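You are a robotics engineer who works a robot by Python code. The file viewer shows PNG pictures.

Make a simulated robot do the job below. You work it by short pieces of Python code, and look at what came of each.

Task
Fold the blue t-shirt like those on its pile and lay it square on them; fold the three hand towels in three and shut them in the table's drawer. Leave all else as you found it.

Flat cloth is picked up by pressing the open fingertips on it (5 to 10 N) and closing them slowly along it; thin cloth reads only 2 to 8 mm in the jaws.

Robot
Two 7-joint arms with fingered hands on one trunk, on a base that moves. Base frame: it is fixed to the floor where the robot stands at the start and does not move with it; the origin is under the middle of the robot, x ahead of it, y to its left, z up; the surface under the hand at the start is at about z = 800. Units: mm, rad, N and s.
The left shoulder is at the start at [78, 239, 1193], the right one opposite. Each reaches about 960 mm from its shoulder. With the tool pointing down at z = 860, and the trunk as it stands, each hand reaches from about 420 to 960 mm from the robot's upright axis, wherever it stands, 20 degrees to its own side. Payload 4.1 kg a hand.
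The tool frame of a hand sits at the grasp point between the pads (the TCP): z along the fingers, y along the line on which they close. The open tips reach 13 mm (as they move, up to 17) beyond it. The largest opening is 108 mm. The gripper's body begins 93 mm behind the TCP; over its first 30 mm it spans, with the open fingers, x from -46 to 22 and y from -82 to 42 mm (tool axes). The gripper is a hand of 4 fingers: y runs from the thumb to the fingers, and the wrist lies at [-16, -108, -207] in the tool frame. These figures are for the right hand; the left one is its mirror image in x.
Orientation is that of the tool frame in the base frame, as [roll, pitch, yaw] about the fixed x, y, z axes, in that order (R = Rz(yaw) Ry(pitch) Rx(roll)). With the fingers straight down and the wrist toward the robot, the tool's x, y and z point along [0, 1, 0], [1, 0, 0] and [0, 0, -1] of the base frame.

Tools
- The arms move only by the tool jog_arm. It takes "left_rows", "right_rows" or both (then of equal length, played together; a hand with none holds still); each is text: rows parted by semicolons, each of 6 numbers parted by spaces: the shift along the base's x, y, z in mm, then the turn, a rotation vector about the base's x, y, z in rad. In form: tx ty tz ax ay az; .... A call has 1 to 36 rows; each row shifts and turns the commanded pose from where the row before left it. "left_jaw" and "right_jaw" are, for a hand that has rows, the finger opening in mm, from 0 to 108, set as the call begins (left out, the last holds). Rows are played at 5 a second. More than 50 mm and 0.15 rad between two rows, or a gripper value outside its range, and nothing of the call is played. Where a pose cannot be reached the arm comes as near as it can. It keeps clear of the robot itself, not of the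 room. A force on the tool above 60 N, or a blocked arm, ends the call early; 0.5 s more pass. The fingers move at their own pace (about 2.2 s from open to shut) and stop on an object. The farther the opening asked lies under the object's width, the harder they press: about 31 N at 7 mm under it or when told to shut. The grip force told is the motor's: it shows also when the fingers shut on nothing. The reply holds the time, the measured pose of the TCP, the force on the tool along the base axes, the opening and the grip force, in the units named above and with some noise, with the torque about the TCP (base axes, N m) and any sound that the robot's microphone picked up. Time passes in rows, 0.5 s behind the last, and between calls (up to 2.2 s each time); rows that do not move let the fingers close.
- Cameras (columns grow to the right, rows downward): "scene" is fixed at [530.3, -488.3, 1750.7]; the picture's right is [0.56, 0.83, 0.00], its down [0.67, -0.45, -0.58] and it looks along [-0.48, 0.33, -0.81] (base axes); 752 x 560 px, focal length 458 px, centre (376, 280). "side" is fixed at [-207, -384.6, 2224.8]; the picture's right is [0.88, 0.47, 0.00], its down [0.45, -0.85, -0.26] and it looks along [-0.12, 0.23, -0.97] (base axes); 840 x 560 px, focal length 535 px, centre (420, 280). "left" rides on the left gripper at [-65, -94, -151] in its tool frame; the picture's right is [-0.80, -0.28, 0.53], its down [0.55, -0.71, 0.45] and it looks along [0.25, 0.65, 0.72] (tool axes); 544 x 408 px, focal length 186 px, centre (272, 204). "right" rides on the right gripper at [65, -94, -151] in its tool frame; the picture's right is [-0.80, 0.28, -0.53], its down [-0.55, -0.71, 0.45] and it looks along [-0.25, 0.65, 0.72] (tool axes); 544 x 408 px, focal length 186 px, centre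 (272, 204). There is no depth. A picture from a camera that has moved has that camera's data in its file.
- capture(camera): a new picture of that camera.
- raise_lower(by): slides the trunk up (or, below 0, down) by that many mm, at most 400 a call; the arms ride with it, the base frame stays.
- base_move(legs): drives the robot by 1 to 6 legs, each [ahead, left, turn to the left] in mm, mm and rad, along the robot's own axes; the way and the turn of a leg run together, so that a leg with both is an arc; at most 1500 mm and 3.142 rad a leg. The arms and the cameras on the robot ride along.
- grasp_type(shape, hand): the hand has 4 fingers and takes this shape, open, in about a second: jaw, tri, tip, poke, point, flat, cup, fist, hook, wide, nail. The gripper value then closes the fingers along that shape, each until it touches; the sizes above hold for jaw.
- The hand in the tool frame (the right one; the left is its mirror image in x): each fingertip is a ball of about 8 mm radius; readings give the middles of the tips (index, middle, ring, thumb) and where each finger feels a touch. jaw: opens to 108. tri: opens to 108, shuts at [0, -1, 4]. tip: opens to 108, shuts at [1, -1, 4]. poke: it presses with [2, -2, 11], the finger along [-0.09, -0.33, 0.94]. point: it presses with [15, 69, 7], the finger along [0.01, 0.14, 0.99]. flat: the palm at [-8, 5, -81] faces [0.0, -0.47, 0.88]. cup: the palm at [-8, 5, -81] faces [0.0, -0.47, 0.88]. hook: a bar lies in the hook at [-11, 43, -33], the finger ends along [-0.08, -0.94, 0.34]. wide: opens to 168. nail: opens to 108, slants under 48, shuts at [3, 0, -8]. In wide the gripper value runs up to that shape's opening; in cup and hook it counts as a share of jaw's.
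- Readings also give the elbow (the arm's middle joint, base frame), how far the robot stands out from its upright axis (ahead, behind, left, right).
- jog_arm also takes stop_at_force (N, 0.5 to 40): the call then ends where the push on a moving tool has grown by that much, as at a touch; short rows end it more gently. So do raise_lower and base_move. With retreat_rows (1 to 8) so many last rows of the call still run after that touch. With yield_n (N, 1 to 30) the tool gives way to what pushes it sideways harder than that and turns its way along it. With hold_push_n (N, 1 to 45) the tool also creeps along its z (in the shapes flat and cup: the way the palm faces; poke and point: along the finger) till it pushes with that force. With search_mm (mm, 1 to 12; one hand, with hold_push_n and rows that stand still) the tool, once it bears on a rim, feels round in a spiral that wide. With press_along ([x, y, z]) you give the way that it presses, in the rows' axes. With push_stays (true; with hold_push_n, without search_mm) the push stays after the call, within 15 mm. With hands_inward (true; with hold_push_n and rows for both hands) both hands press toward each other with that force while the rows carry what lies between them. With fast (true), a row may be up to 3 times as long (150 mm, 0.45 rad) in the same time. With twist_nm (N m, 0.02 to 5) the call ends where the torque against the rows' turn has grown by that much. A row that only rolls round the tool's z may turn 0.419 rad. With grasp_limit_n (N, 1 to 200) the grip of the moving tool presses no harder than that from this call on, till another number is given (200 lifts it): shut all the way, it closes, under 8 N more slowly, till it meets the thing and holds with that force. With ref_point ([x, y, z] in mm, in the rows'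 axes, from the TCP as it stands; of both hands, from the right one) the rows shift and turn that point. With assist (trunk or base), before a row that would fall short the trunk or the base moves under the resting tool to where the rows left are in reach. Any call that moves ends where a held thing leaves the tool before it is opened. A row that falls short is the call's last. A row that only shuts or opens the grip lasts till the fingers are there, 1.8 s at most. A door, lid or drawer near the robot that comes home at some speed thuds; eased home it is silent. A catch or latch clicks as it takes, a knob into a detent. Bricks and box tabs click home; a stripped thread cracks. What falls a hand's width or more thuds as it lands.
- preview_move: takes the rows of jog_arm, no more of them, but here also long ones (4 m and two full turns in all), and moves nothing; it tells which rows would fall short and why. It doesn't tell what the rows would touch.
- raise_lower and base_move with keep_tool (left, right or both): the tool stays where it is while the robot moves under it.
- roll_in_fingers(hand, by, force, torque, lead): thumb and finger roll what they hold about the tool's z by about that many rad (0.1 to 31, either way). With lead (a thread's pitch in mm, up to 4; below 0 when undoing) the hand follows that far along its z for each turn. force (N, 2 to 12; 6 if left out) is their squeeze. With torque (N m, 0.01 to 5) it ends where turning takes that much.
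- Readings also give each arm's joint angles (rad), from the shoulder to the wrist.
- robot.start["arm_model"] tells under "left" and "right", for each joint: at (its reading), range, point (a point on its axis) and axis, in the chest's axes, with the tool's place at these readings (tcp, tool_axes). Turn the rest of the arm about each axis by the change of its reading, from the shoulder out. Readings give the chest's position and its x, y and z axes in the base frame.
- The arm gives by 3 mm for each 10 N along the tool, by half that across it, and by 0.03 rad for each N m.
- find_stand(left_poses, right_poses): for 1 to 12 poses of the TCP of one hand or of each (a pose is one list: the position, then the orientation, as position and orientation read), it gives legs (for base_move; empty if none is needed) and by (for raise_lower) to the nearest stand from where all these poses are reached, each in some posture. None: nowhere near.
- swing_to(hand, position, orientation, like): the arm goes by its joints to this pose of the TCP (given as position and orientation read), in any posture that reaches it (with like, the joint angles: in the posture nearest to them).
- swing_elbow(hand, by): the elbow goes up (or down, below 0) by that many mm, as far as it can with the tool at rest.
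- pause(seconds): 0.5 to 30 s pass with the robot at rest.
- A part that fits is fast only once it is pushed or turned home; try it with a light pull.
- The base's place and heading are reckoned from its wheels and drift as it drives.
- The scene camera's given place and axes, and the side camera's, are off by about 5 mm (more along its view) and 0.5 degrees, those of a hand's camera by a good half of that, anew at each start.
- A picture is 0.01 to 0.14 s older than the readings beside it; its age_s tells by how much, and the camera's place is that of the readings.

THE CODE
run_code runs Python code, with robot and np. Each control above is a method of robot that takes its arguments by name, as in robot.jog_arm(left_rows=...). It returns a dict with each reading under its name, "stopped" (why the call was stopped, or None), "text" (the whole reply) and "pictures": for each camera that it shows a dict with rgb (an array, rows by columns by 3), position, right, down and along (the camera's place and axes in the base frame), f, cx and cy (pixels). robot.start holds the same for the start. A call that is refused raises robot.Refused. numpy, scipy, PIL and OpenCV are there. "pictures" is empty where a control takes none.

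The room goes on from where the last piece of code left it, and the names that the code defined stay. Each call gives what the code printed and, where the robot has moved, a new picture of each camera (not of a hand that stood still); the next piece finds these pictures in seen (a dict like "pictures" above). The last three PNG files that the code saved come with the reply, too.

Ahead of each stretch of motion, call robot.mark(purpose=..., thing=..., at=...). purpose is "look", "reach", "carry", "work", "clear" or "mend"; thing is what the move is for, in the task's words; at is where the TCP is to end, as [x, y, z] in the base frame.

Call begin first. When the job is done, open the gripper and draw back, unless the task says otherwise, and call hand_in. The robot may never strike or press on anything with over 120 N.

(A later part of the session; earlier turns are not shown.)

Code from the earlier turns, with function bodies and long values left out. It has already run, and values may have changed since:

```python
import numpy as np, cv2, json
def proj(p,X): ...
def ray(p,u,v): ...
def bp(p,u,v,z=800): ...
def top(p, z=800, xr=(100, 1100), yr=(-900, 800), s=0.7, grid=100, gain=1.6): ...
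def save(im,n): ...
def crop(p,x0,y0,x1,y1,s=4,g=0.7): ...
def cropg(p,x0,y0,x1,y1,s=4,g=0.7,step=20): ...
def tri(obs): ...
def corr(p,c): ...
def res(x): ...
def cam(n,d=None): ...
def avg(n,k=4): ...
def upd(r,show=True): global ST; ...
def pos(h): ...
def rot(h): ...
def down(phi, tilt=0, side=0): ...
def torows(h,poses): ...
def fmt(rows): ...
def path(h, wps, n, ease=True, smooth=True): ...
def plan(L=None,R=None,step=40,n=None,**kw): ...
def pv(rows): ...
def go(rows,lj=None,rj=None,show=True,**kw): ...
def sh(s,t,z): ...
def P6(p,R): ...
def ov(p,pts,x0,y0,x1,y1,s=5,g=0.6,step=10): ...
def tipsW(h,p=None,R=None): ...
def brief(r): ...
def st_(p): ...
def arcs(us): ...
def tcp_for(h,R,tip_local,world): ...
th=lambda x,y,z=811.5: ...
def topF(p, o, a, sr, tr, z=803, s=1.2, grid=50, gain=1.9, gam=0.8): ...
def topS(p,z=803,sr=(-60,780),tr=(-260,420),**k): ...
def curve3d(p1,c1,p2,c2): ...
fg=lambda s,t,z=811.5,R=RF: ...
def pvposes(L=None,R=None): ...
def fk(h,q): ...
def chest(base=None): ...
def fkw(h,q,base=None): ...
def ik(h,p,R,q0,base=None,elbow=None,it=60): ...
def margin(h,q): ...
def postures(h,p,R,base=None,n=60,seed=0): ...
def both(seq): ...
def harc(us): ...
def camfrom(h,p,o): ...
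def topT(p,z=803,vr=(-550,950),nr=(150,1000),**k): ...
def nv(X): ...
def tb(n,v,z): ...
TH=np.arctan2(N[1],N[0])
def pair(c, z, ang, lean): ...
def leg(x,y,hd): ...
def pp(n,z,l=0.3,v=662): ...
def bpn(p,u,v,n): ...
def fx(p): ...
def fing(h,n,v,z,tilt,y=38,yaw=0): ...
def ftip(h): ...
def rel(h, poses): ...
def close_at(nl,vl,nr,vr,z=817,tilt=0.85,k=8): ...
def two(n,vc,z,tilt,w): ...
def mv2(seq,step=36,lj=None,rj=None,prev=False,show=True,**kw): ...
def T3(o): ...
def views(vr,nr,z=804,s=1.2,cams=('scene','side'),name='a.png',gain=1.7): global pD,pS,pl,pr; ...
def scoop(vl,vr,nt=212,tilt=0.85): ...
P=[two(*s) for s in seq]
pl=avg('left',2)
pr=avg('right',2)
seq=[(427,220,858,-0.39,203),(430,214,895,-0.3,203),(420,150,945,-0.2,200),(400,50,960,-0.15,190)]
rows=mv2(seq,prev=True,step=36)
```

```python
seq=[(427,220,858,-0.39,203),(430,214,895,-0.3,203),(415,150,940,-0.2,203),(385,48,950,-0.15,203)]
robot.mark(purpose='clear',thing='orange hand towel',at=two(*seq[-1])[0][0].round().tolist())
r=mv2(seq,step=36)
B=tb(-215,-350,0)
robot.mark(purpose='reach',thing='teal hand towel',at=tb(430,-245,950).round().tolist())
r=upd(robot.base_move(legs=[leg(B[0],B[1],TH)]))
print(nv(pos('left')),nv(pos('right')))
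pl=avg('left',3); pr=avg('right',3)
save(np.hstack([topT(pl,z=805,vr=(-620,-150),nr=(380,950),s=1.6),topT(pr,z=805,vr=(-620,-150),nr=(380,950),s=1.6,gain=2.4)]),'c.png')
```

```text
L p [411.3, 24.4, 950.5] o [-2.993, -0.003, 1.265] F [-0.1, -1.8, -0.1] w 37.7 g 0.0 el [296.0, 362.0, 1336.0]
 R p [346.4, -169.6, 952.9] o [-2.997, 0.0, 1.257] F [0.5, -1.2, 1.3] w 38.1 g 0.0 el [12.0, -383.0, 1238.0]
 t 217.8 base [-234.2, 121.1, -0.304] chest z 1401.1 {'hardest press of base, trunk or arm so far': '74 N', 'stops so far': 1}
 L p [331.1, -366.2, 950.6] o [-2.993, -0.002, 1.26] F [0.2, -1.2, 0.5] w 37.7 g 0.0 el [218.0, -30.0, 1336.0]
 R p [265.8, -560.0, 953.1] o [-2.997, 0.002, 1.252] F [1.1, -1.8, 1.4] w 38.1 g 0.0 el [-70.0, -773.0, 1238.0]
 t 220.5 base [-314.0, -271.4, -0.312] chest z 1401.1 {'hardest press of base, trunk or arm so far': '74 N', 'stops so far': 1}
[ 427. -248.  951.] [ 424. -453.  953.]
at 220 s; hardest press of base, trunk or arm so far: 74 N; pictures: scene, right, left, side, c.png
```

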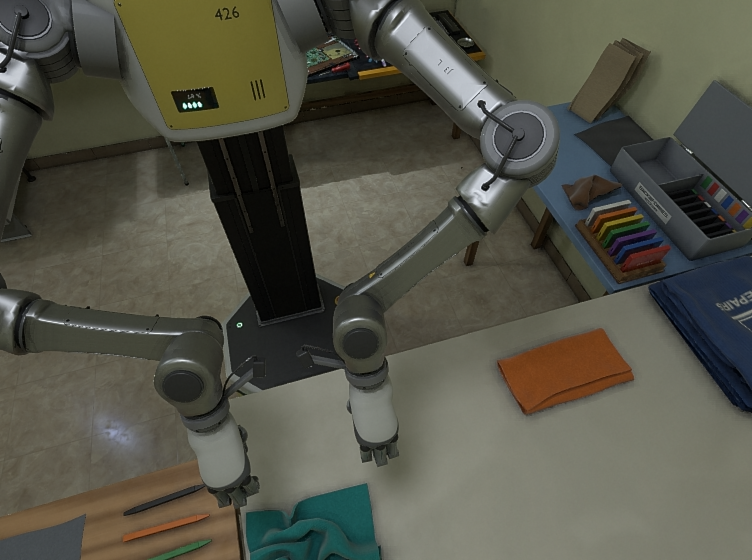

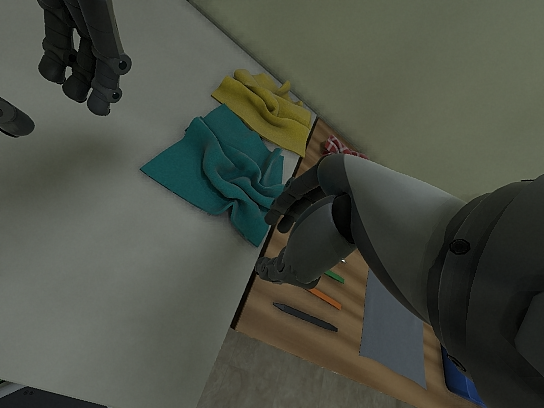

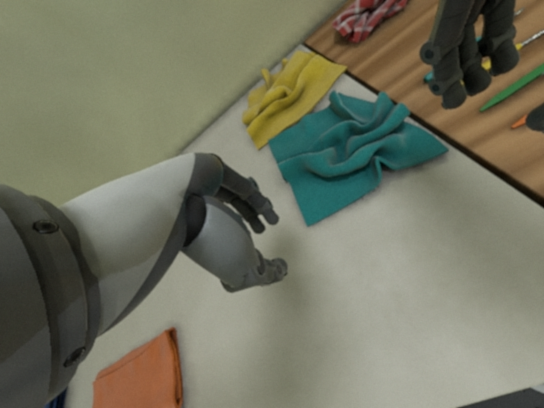

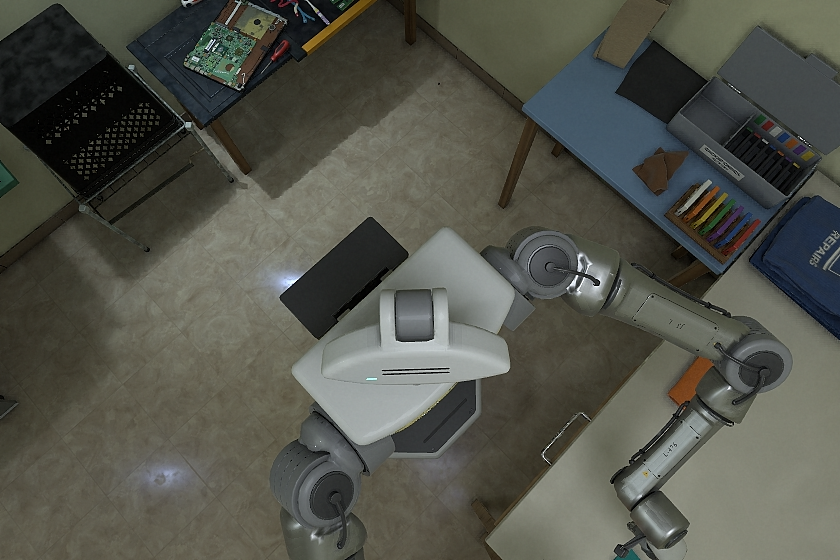

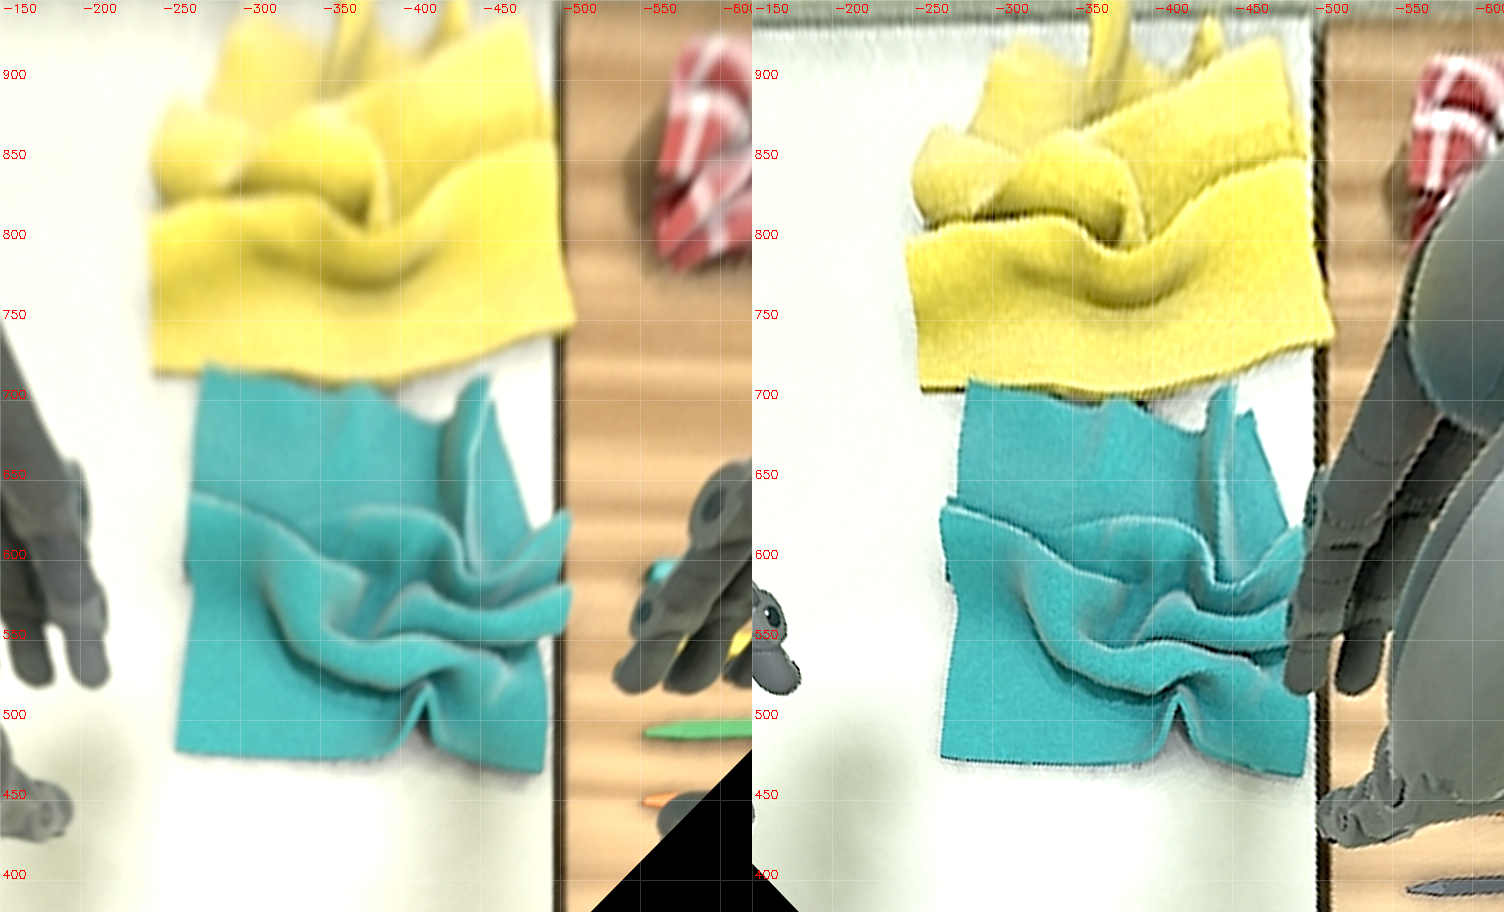

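```python
save(np.hstack([cropg(pl,260,70,460,240,4),cropg(pr,120,90,320,260,4)]),'c.png')
print(T3([(pl,307.5,225),(pr,139.5,169)]),T3([(pl,449,150),(pr,258.5,247.5)]))
L=[fing('left',500,-288,860,-0.15,yaw=-0.17),fing('left',507,-294,820,-0.15,yaw=-0.2)]
R=[fing('right',490,-462,860,-0.15,yaw=0.17),fing('right',496,-464,820,-0.15,yaw=0.2)]
rows=plan(L=L,R=R,step=30); pv(rows)
```

```text
([492.0, -256.0, 777.0], [np.float64(3.1), np.float64(3.1)]) ([477.0, -506.0, 775.0], [np.float64(0.8), np.float64(0.8)])
6 rows; every row is in reach
left fingertips at the last pose, as now bent (base frame): [[379.0, -438.0, 821.0], [388.0, -421.0, 822.0], [398.0, -406.0, 825.0], [340.0, -403.0, 830.0]]
right fingertips at the last pose, as now bent (base frame): [[320.0, -585.0, 822.0], [318.0, -603.0, 822.0], [316.0, -621.0, 824.0], [267.0, -589.0, 830.0]]
at 220 s; hardest press of base, trunk or arm so far: 74 N; pictures: scene, side, c.png
```

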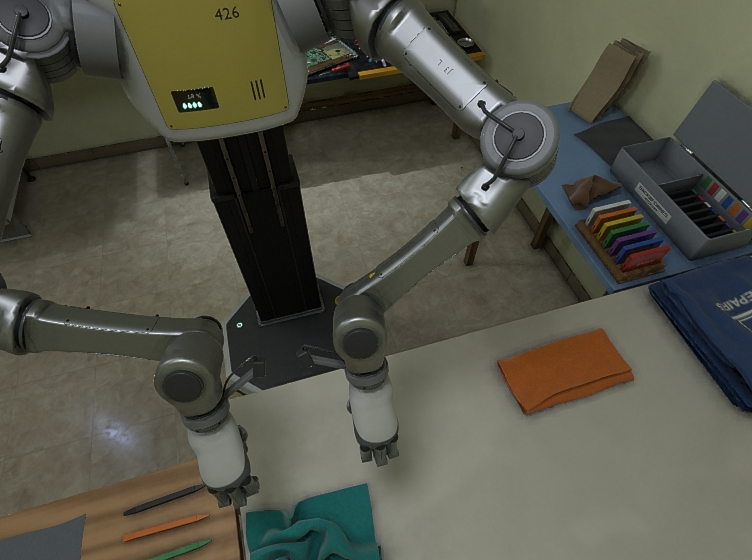

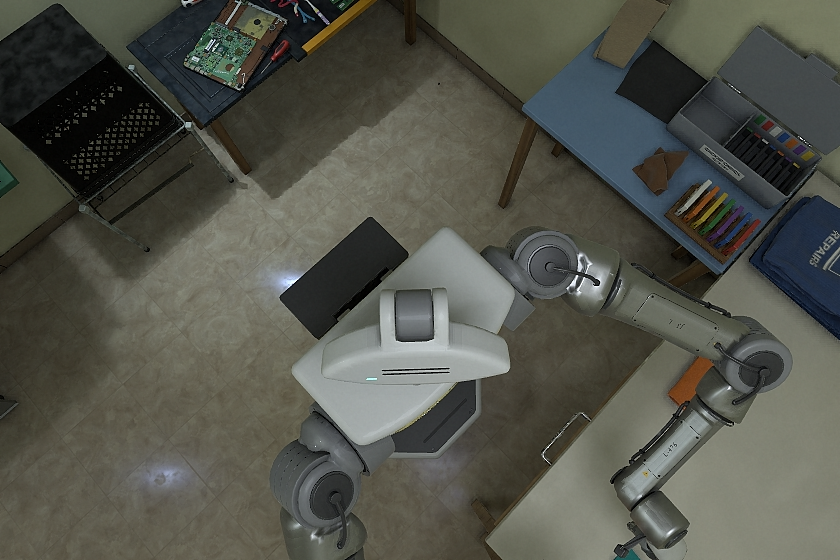

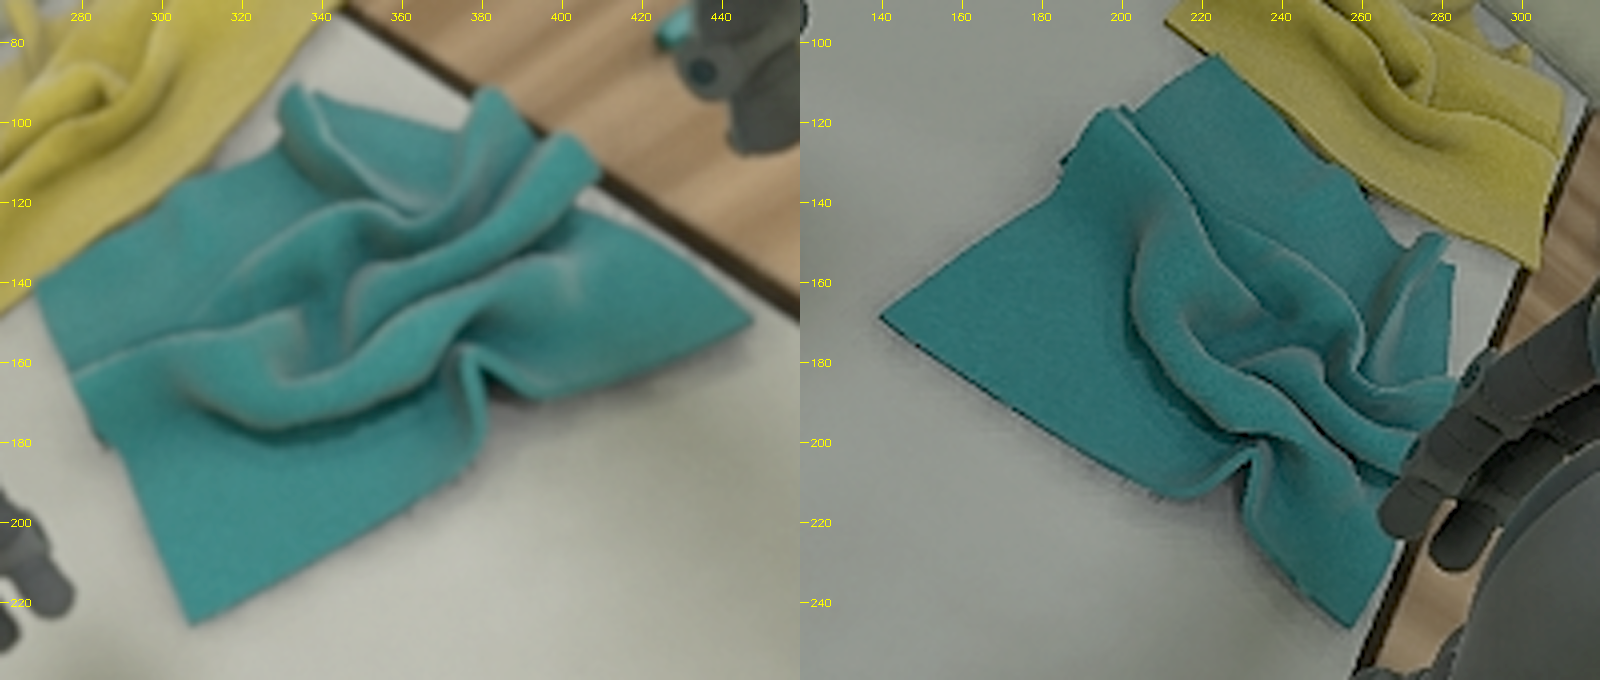

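```python
robot.mark(purpose='reach',thing='teal hand towel, near corners',at=L[-1][0].round().tolist())
r=go(rows,lj=60,rj=60)
rows=plan(L=[fing('left',507,-294,808,-0.15,yaw=-0.2)],R=[fing('right',496,-464,808,-0.15,yaw=0.2)],n=3,ease=False)
r=go(rows,stop_at_force=5)
print(ftip('left'),ftip('right'))
pl=avg('left',2); pr=avg('right',2)
save(np.hstack([cropg(pl,180,120,420,330,3),cropg(pr,124,120,364,330,3,g=0.55)]),'c.png')
```

```text
L p [362.1, -417.4, 829.5] o [-2.995, -0.002, 1.061] F [-0.6, -0.4, 0.9] w 57.8 g 0.0 el [191.0, -107.0, 1251.0]
 R p [294.4, -589.7, 829.6] o [-2.992, -0.003, 1.46] F [0.4, -0.8, 2.2] w 58.1 g 0.2 el [-66.0, -734.0, 1196.0]
 t 222.7 base [-314.0, -271.3, -0.312] chest z 1401.8 {'hardest press of base, trunk or arm so far': '74 N', 'stops so far': 1}
STOPPED: stopped in row 3 (left hand): the force on the tool changed by as much as was asked; the commanded pose now lies on the row's line, as far along as th
 L p [362.1, -416.8, 821.1] o [-2.999, -0.003, 1.061] F [0.5, 0.0, 1.5] w 59.5 g 0.2 el [187.0, -110.0, 1244.0]
 R p [295.4, -588.8, 821.0] o [-2.995, -0.003, 1.46] F [-1.2, -1.8, 1.1] w 59.2 g 0.1 el [-66.0, -727.0, 1190.0]
 t 224.2 base [-314.0, -271.3, -0.312] chest z 1401.7 {'hardest press of base, trunk or arm so far': '74 N', 'stops so far': 1}
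[ 508. -293.  812.] [ 496. -465.  811.]
at 224 s; hardest press of base, trunk or arm so far: 74 N; pictures: scene, right, left, side, c.png
```

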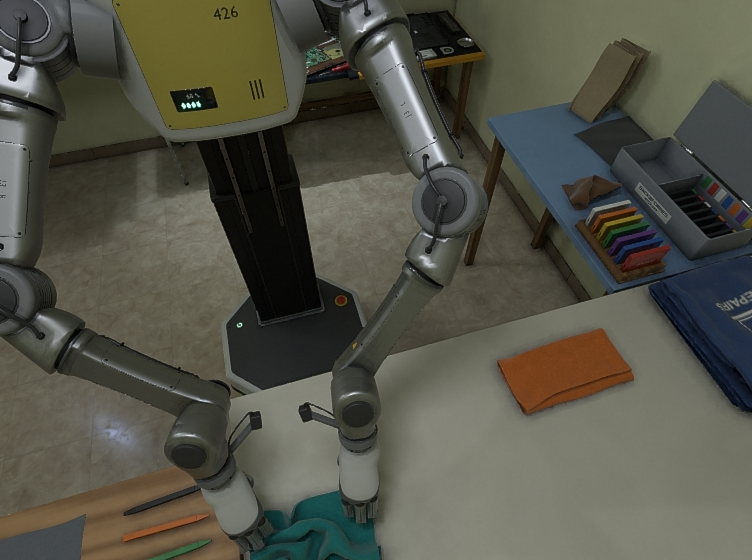

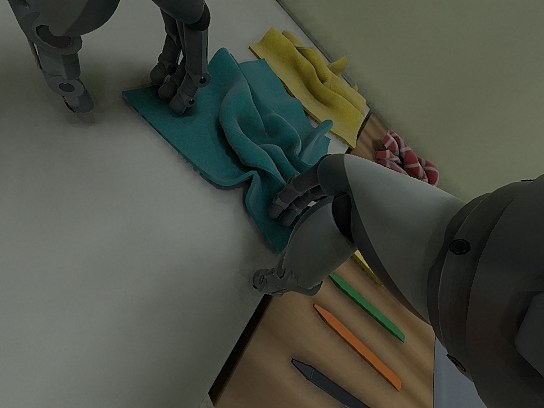

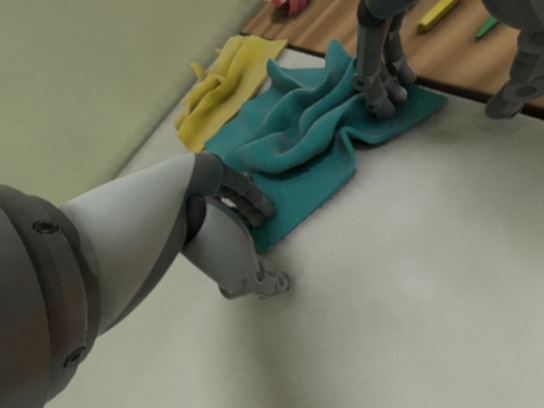

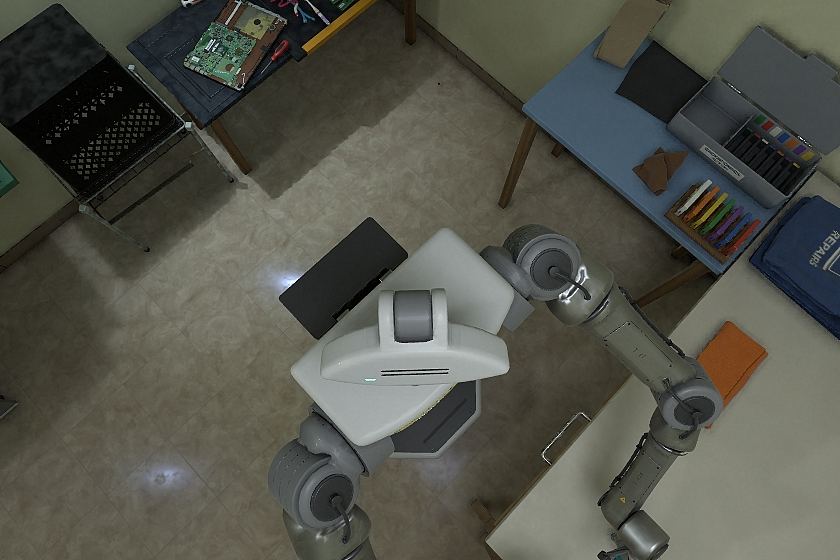

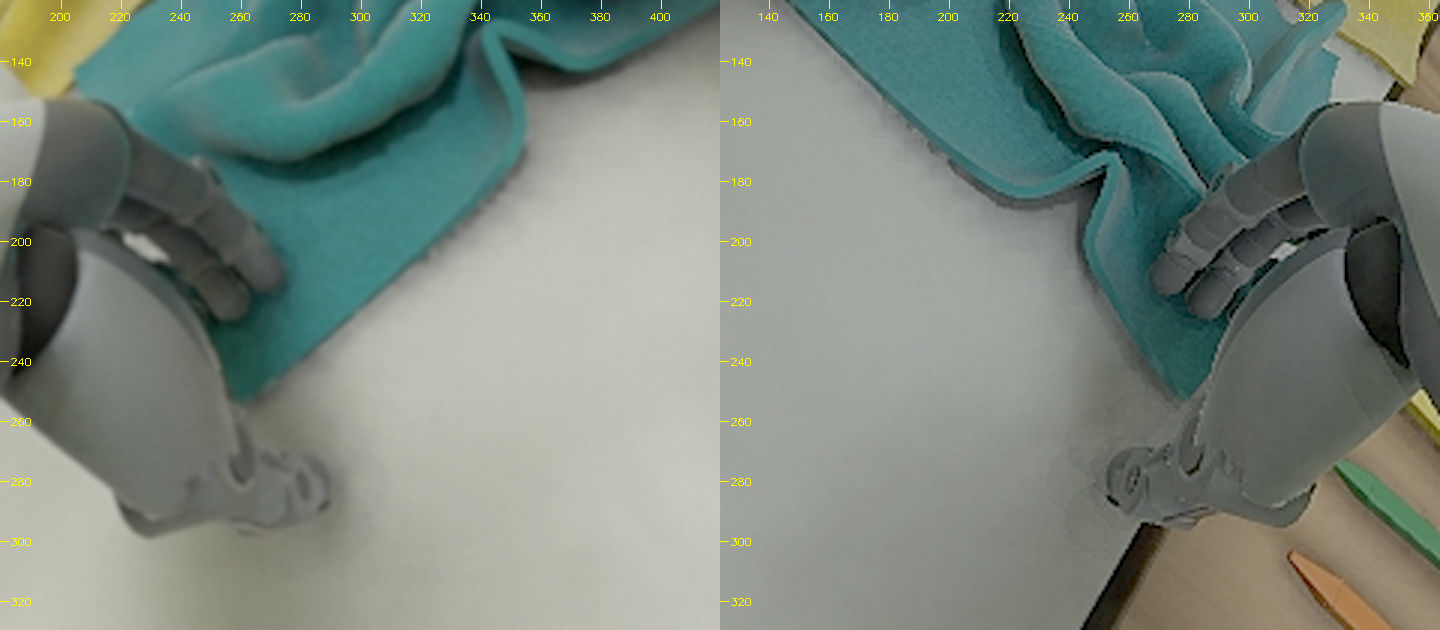

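```python
save(np.hstack([topT(pl,z=804,vr=(-540,-220),nr=(400,620),s=2.5),topT(pr,z=804,vr=(-540,-220),nr=(400,620),s=2.5,gain=2.4)]),'c.png')
print('L edge',[nv(bp(pl,u,v,804)).tolist() for u,v in[(260,253),(300,219),(345,181)]])
print('R edge',[nv(bp(pr,u,v,804)).tolist() for u,v in[(279,253),(262,233),(250,213)]])
print([nv(t).tolist() for t in tipsW('left')],[nv(t).tolist() for t in tipsW('right')])
# table edge from the earlier hand pictures
print('edge',[nv(bp(pr,u,v,800.3)).tolist() for u,v in[(208,392),(267,296)]])
```

```text
L edge [[483.0, -261.0, 804.0], [480.0, -319.0, 804.0], [476.0, -379.0, 804.0]]
R edge [[465.0, -491.0, 804.0], [469.0, -462.0, 804.0], [477.0, -438.0, 804.0]]
[[506.0, -301.0, 813.0], [509.0, -284.0, 812.0], [514.0, -267.0, 815.0], [435.0, -275.0, 823.0]] [[494.0, -457.0, 811.0], [497.0, -474.0, 812.0], [503.0, -492.0, 814.0], [424.0, -482.0, 823.0]]
edge [[344.0, -502.0, 800.0], [424.0, -505.0, 800.0]]
at 224 s; hardest press of base, trunk or arm so far: 74 N; pictures: c.png
```

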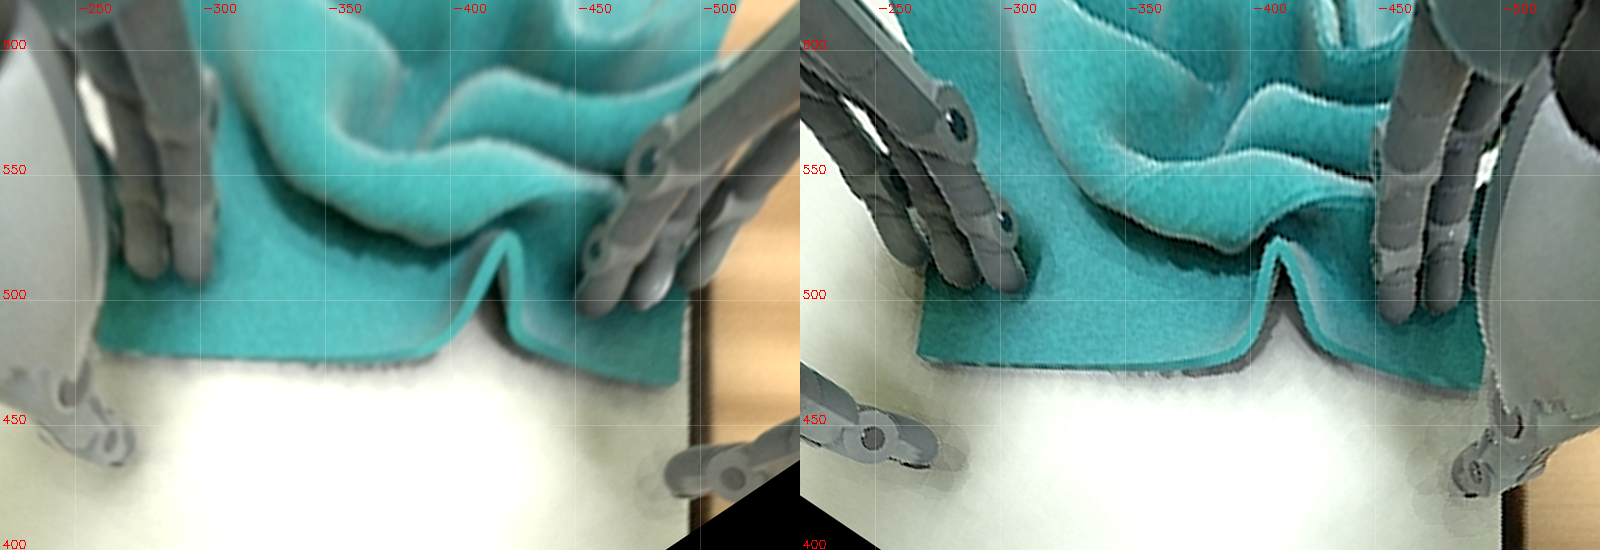

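```python
def drag_rows(keys,n):
    # keys: list of (nl,vl,nr,vr,tilt,yaw); fingertip path at constant height
    K=np.array(keys,float); d=np.r_[0,np.cumsum([max(np.hypot(*(K[i+1,:2]-K[i,:2])),np.hypot(*(K[i+1,2:4]-K[i,2:4])),200*abs(K[i+1,4]-K[i,4])) for i in range(len(K)-1)])]; d/=d[-1]
    u=np.arange(n+1)/n; u=0.6*u+0.4*(1-np.cos(np.pi*u))/2
    from scipy.interpolate import PchipInterpolator
    X=PchipInterpolator(d,K)(np.clip(u,0,1))
    return {'left':rel('left',[fing('left',x[0],x[1],811,x[4],yaw=-x[5]) for x in X]),'right':rel('right',[fing('right',x[2],x[3],811,x[4],yaw=x[5]) for x in X])}
rows=drag_rows([(508,-293,496,-465,-0.15,0.2),(420,-258,415,-455,-0.15,0.12),(310,-236,310,-444,-0.15,0.0)],11)
robot.mark(purpose='work',thing='teal hand towel, draw it flat to the edge',at=fing('left',310,-236,811,-0.15)[0].round().tolist())
r=go(rows,hold_push_n=4,press_along=[0,0,-1])
print(ftip('left'),ftip('right'))
pl=avg('left',2); pr=avg('right',2)
save(np.hstack([topT(pl,z=802,vr=(-520,-160),nr=(190,560),s=2.2),topT(pr,z=802,vr=(-520,-160),nr=(190,560),s=2.2,gain=2.4)]),'c.png')
```

```text
L p [188.3, -309.2, 820.7] o [-3.004, 0.004, 1.262] F [1.6, -2.6, 6.2] w 61.5 g 0.1 el [145.0, 32.0, 1197.0]
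 R p [126.3, -504.7, 819.9] o [-2.998, 0.002, 1.264] F [1.0, 0.8, 3.9] w 59.8 g 0.0 el [-174.0, -741.0, 1122.0]
 t 226.9 base [-314.0, -271.3, -0.312] chest z 1401.9 {'hardest press of base, trunk or arm so far': '74 N', 'stops so far': 1}
[ 310. -237.  811.] [ 311. -444.  810.]
at 227 s; hardest press of base, trunk or arm so far: 74 N; pictures: scene, right, left, side, c.png
```

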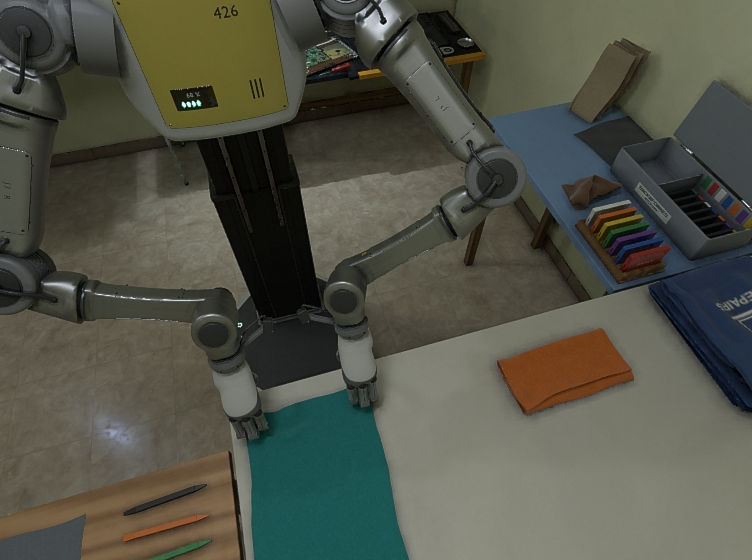

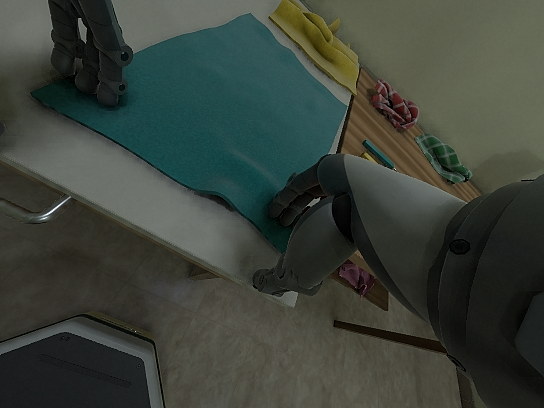

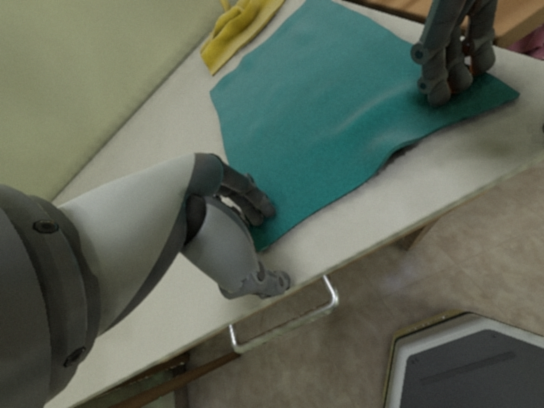

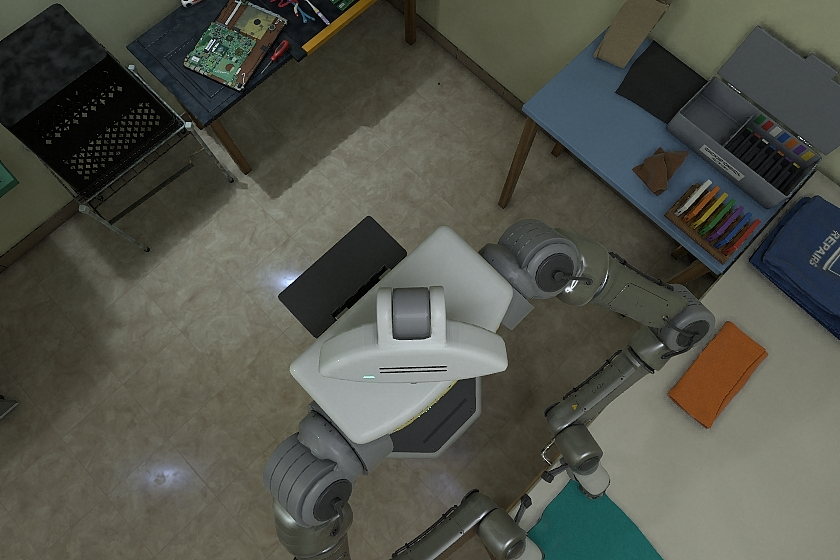

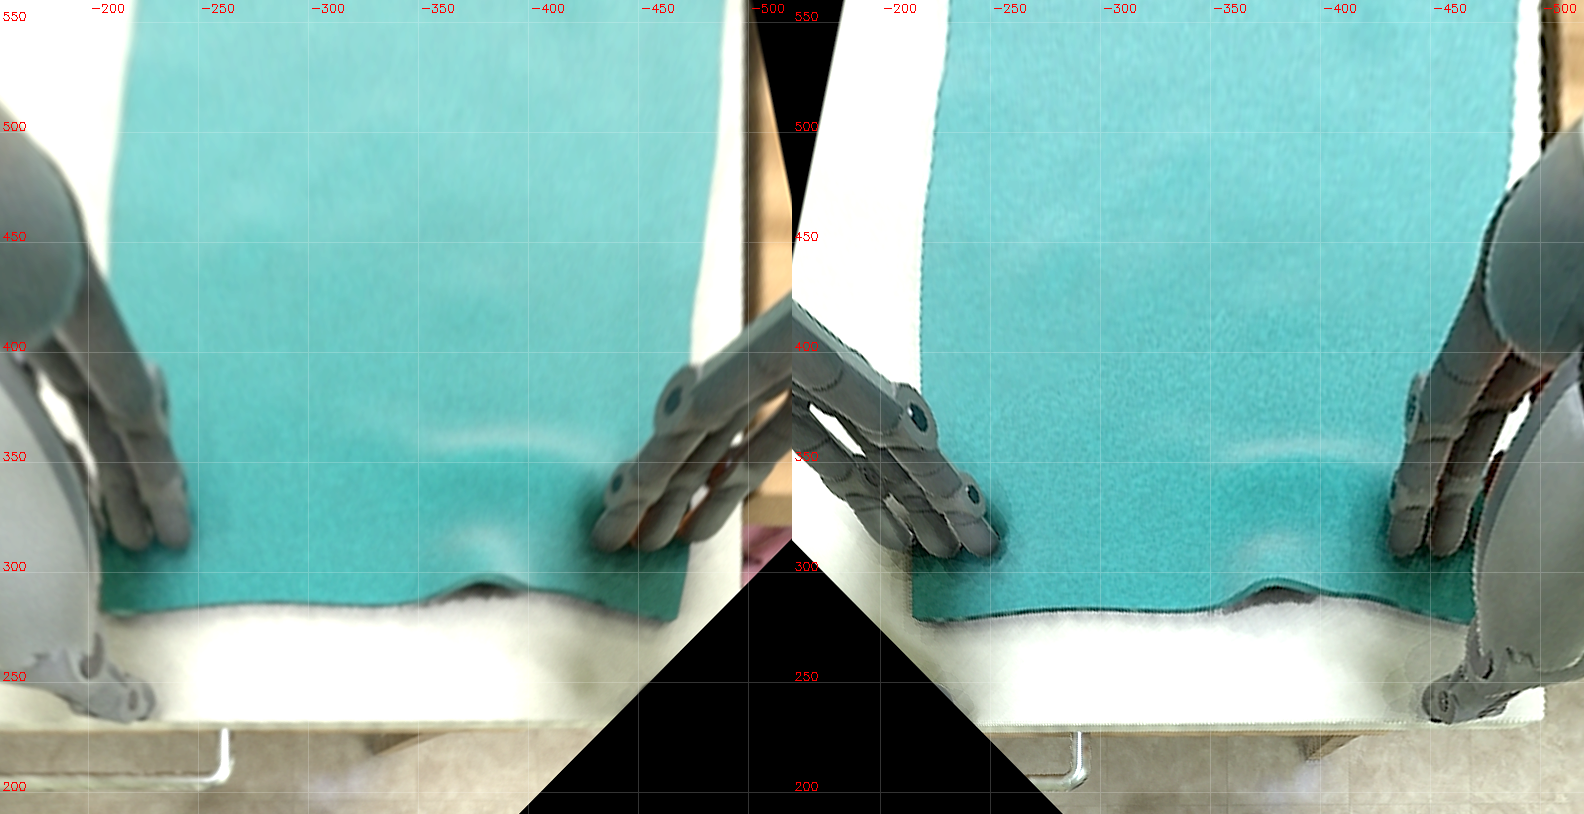

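```python
rows=drag_rows([(310,-237,311,-444,-0.15,0),(270,-235,270,-444,-0.15,0),(236,-234,236,-444,-0.15,0)],5)
robot.mark(purpose='work',thing='teal hand towel, draw it over the edge',at=fing('left',236,-234,811,-0.15)[0].round().tolist())
r=go(rows,hold_push_n=4,press_along=[0,0,-1])
print(ftip('left'),ftip('right'))
VL,VR=-234,-444
L=[fing('left',238,VL,818,-0.05),fing('left',241,VL,819,0.4),fing('left',238,VL,816,0.85)]
R=[fing('right',238,VR,818,-0.05),fing('right',241,VR,819,0.4),fing('right',238,VR,816,0.85)]
rows=plan(L=L,R=R,step=40); 
print(robot.preview_move(**{h+'_rows':fmt(v) for h,v in rows.items()})['text'][:200])
print([nv(p+Rr.apply([0,38,4])).tolist() for p,Rr in path('left',L,len(rows['left']))])
pl=avg('left',2); pr=avg('right',2)
save(np.hstack([topT(pl,z=800,vr=(-520,-160),nr=(150,400),s=2.2),topT(pr,z=800,vr=(-520,-160),nr=(150,400),s=2.2,gain=2.4)]),'c.png')
```

```text
L p [118.5, -284.1, 820.8] o [-3.002, 0.004, 1.264] F [1.6, -1.7, 6.9] w 60.5 g 0.0 el [118.0, 59.0, 1174.0]
 R p [55.1, -481.8, 820.3] o [-3.0, 0.002, 1.266] F [3.4, -0.2, 4.8] w 59.8 g 0.1 el [-221.0, -742.0, 1104.0]
 t 228.4 base [-314.0, -271.3, -0.31] chest z 1401.9 {'hardest press of base, trunk or arm so far': '74 N', 'stops so far': 1}
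[ 236. -234.  811.] [ 236. -443.  811.]
every row is in reach
left fingertips at the last pose, as now bent (base frame): [[153.0, -304.0, 812.0], [157.0, -286.0, 813.0], [161.0, -268.0, 815.0], [107.0, -275.0, 757.0]]
right fingertips at t
[[238.0, -234.0, 817.0], [239.0, -234.0, 820.0], [240.0, -234.0, 821.0], [241.0, -234.0, 820.0], [241.0, -234.0, 819.0], [241.0, -234.0, 819.0], [240.0, -234.0, 818.0], [239.0, -234.0, 817.0], [238.0, -234.0, 816.0]]
at 228 s; hardest press of base, trunk or arm so far: 74 N; pictures: scene, right, left, side, c.png
```

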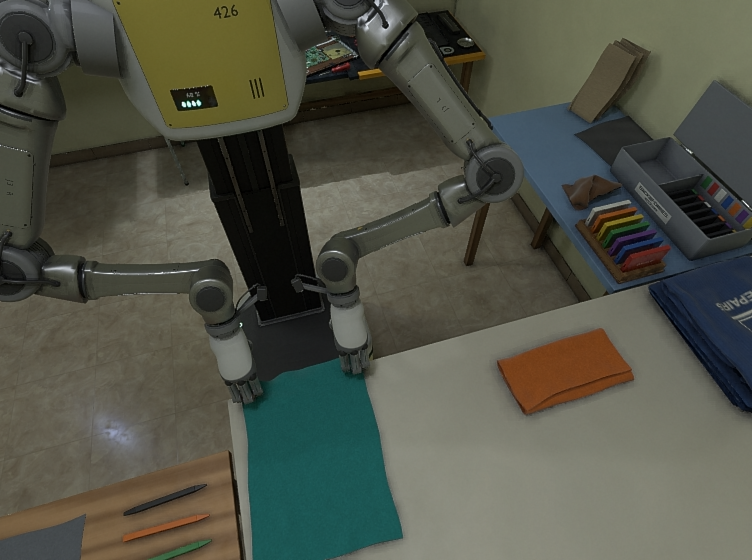

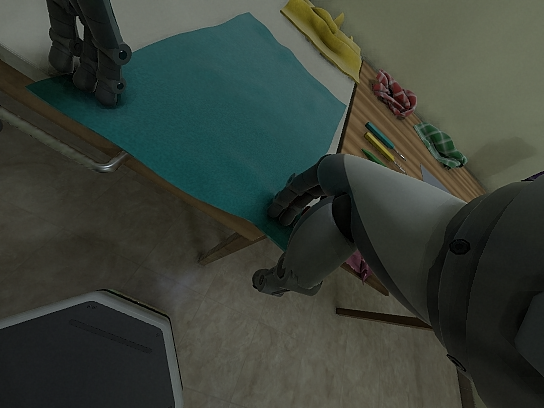

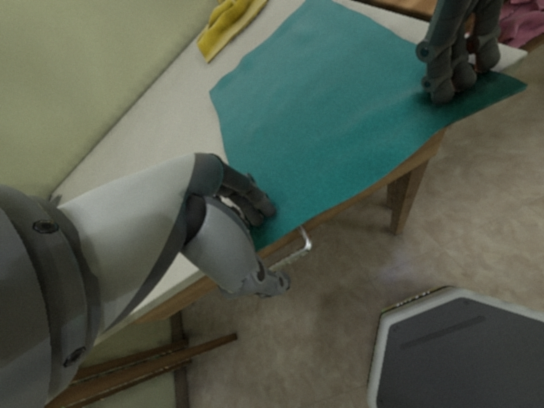

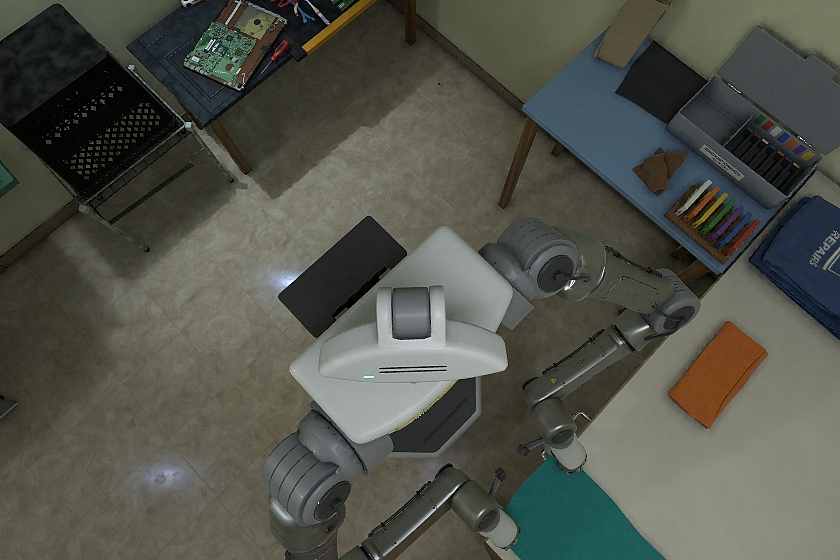

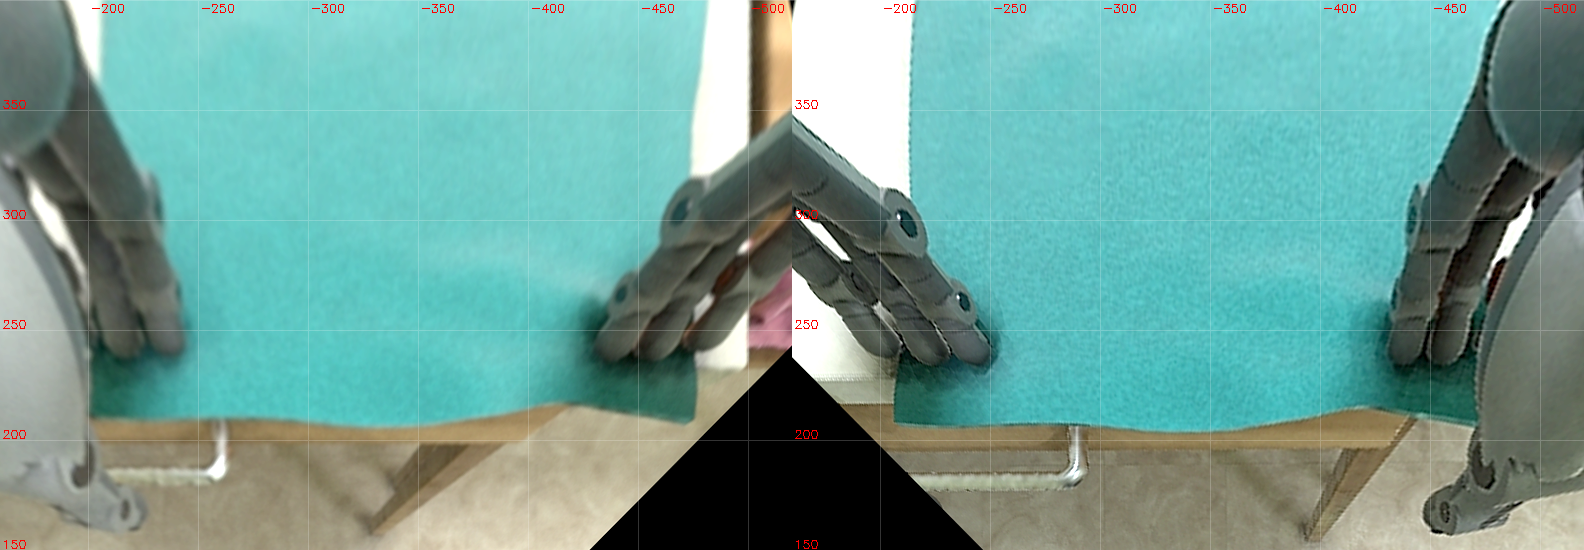

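```python
keys=[(238,817,-0.1),(241,819,0.03),(243,819,0.17),(245,819,0.31),(246,818,0.45),(247,817,0.59),(247,814,0.72),(246,811,0.82),(241,810.5,0.85),(236,810.5,0.85)]
rows={h:torows(h,[fing(h,n,v,z,t) for n,z,t in keys]) for h,v in(('left',VL),('right',VR))}
robot.mark(purpose='reach',thing='teal hand towel, near corners',at=fing('left',212,VL,804,0.85,y=-8.5)[0].round().tolist())
r=go(rows)
pl=avg('left',2); pr=avg('right',2)
print(ftip('left'),ftip('right'))
save(np.hstack([cropg(pl,150,120,420,330,3),cropg(pr,124,120,394,330,3,g=0.55)]),'c.png')
views((-520,-160),(150,400),s=2.2,cams=('scene',),name='d.png',z=800)
```

```text
L p [126.4, -285.8, 783.4] o [2.295, 0.0, 1.262] F [3.0, -2.3, 4.7] w 61.9 g 0.0 el [11.0, 16.0, 1073.0]
 R p [62.3, -485.8, 783.3] o [2.292, -0.008, 1.264] F [-0.8, -0.7, 1.8] w 61.9 g 0.0 el [-272.0, -664.0, 1050.0]
 t 230.9 base [-314.0, -271.3, -0.312] chest z 1402.4 {'hardest press of base, trunk or arm so far': '74 N', 'stops so far': 1}
[ 237. -233.  810.] [ 236. -444.  810.]
at 231 s; hardest press of base, trunk or arm so far: 74 N; pictures: scene, right, left, side, c.png, d.png
```

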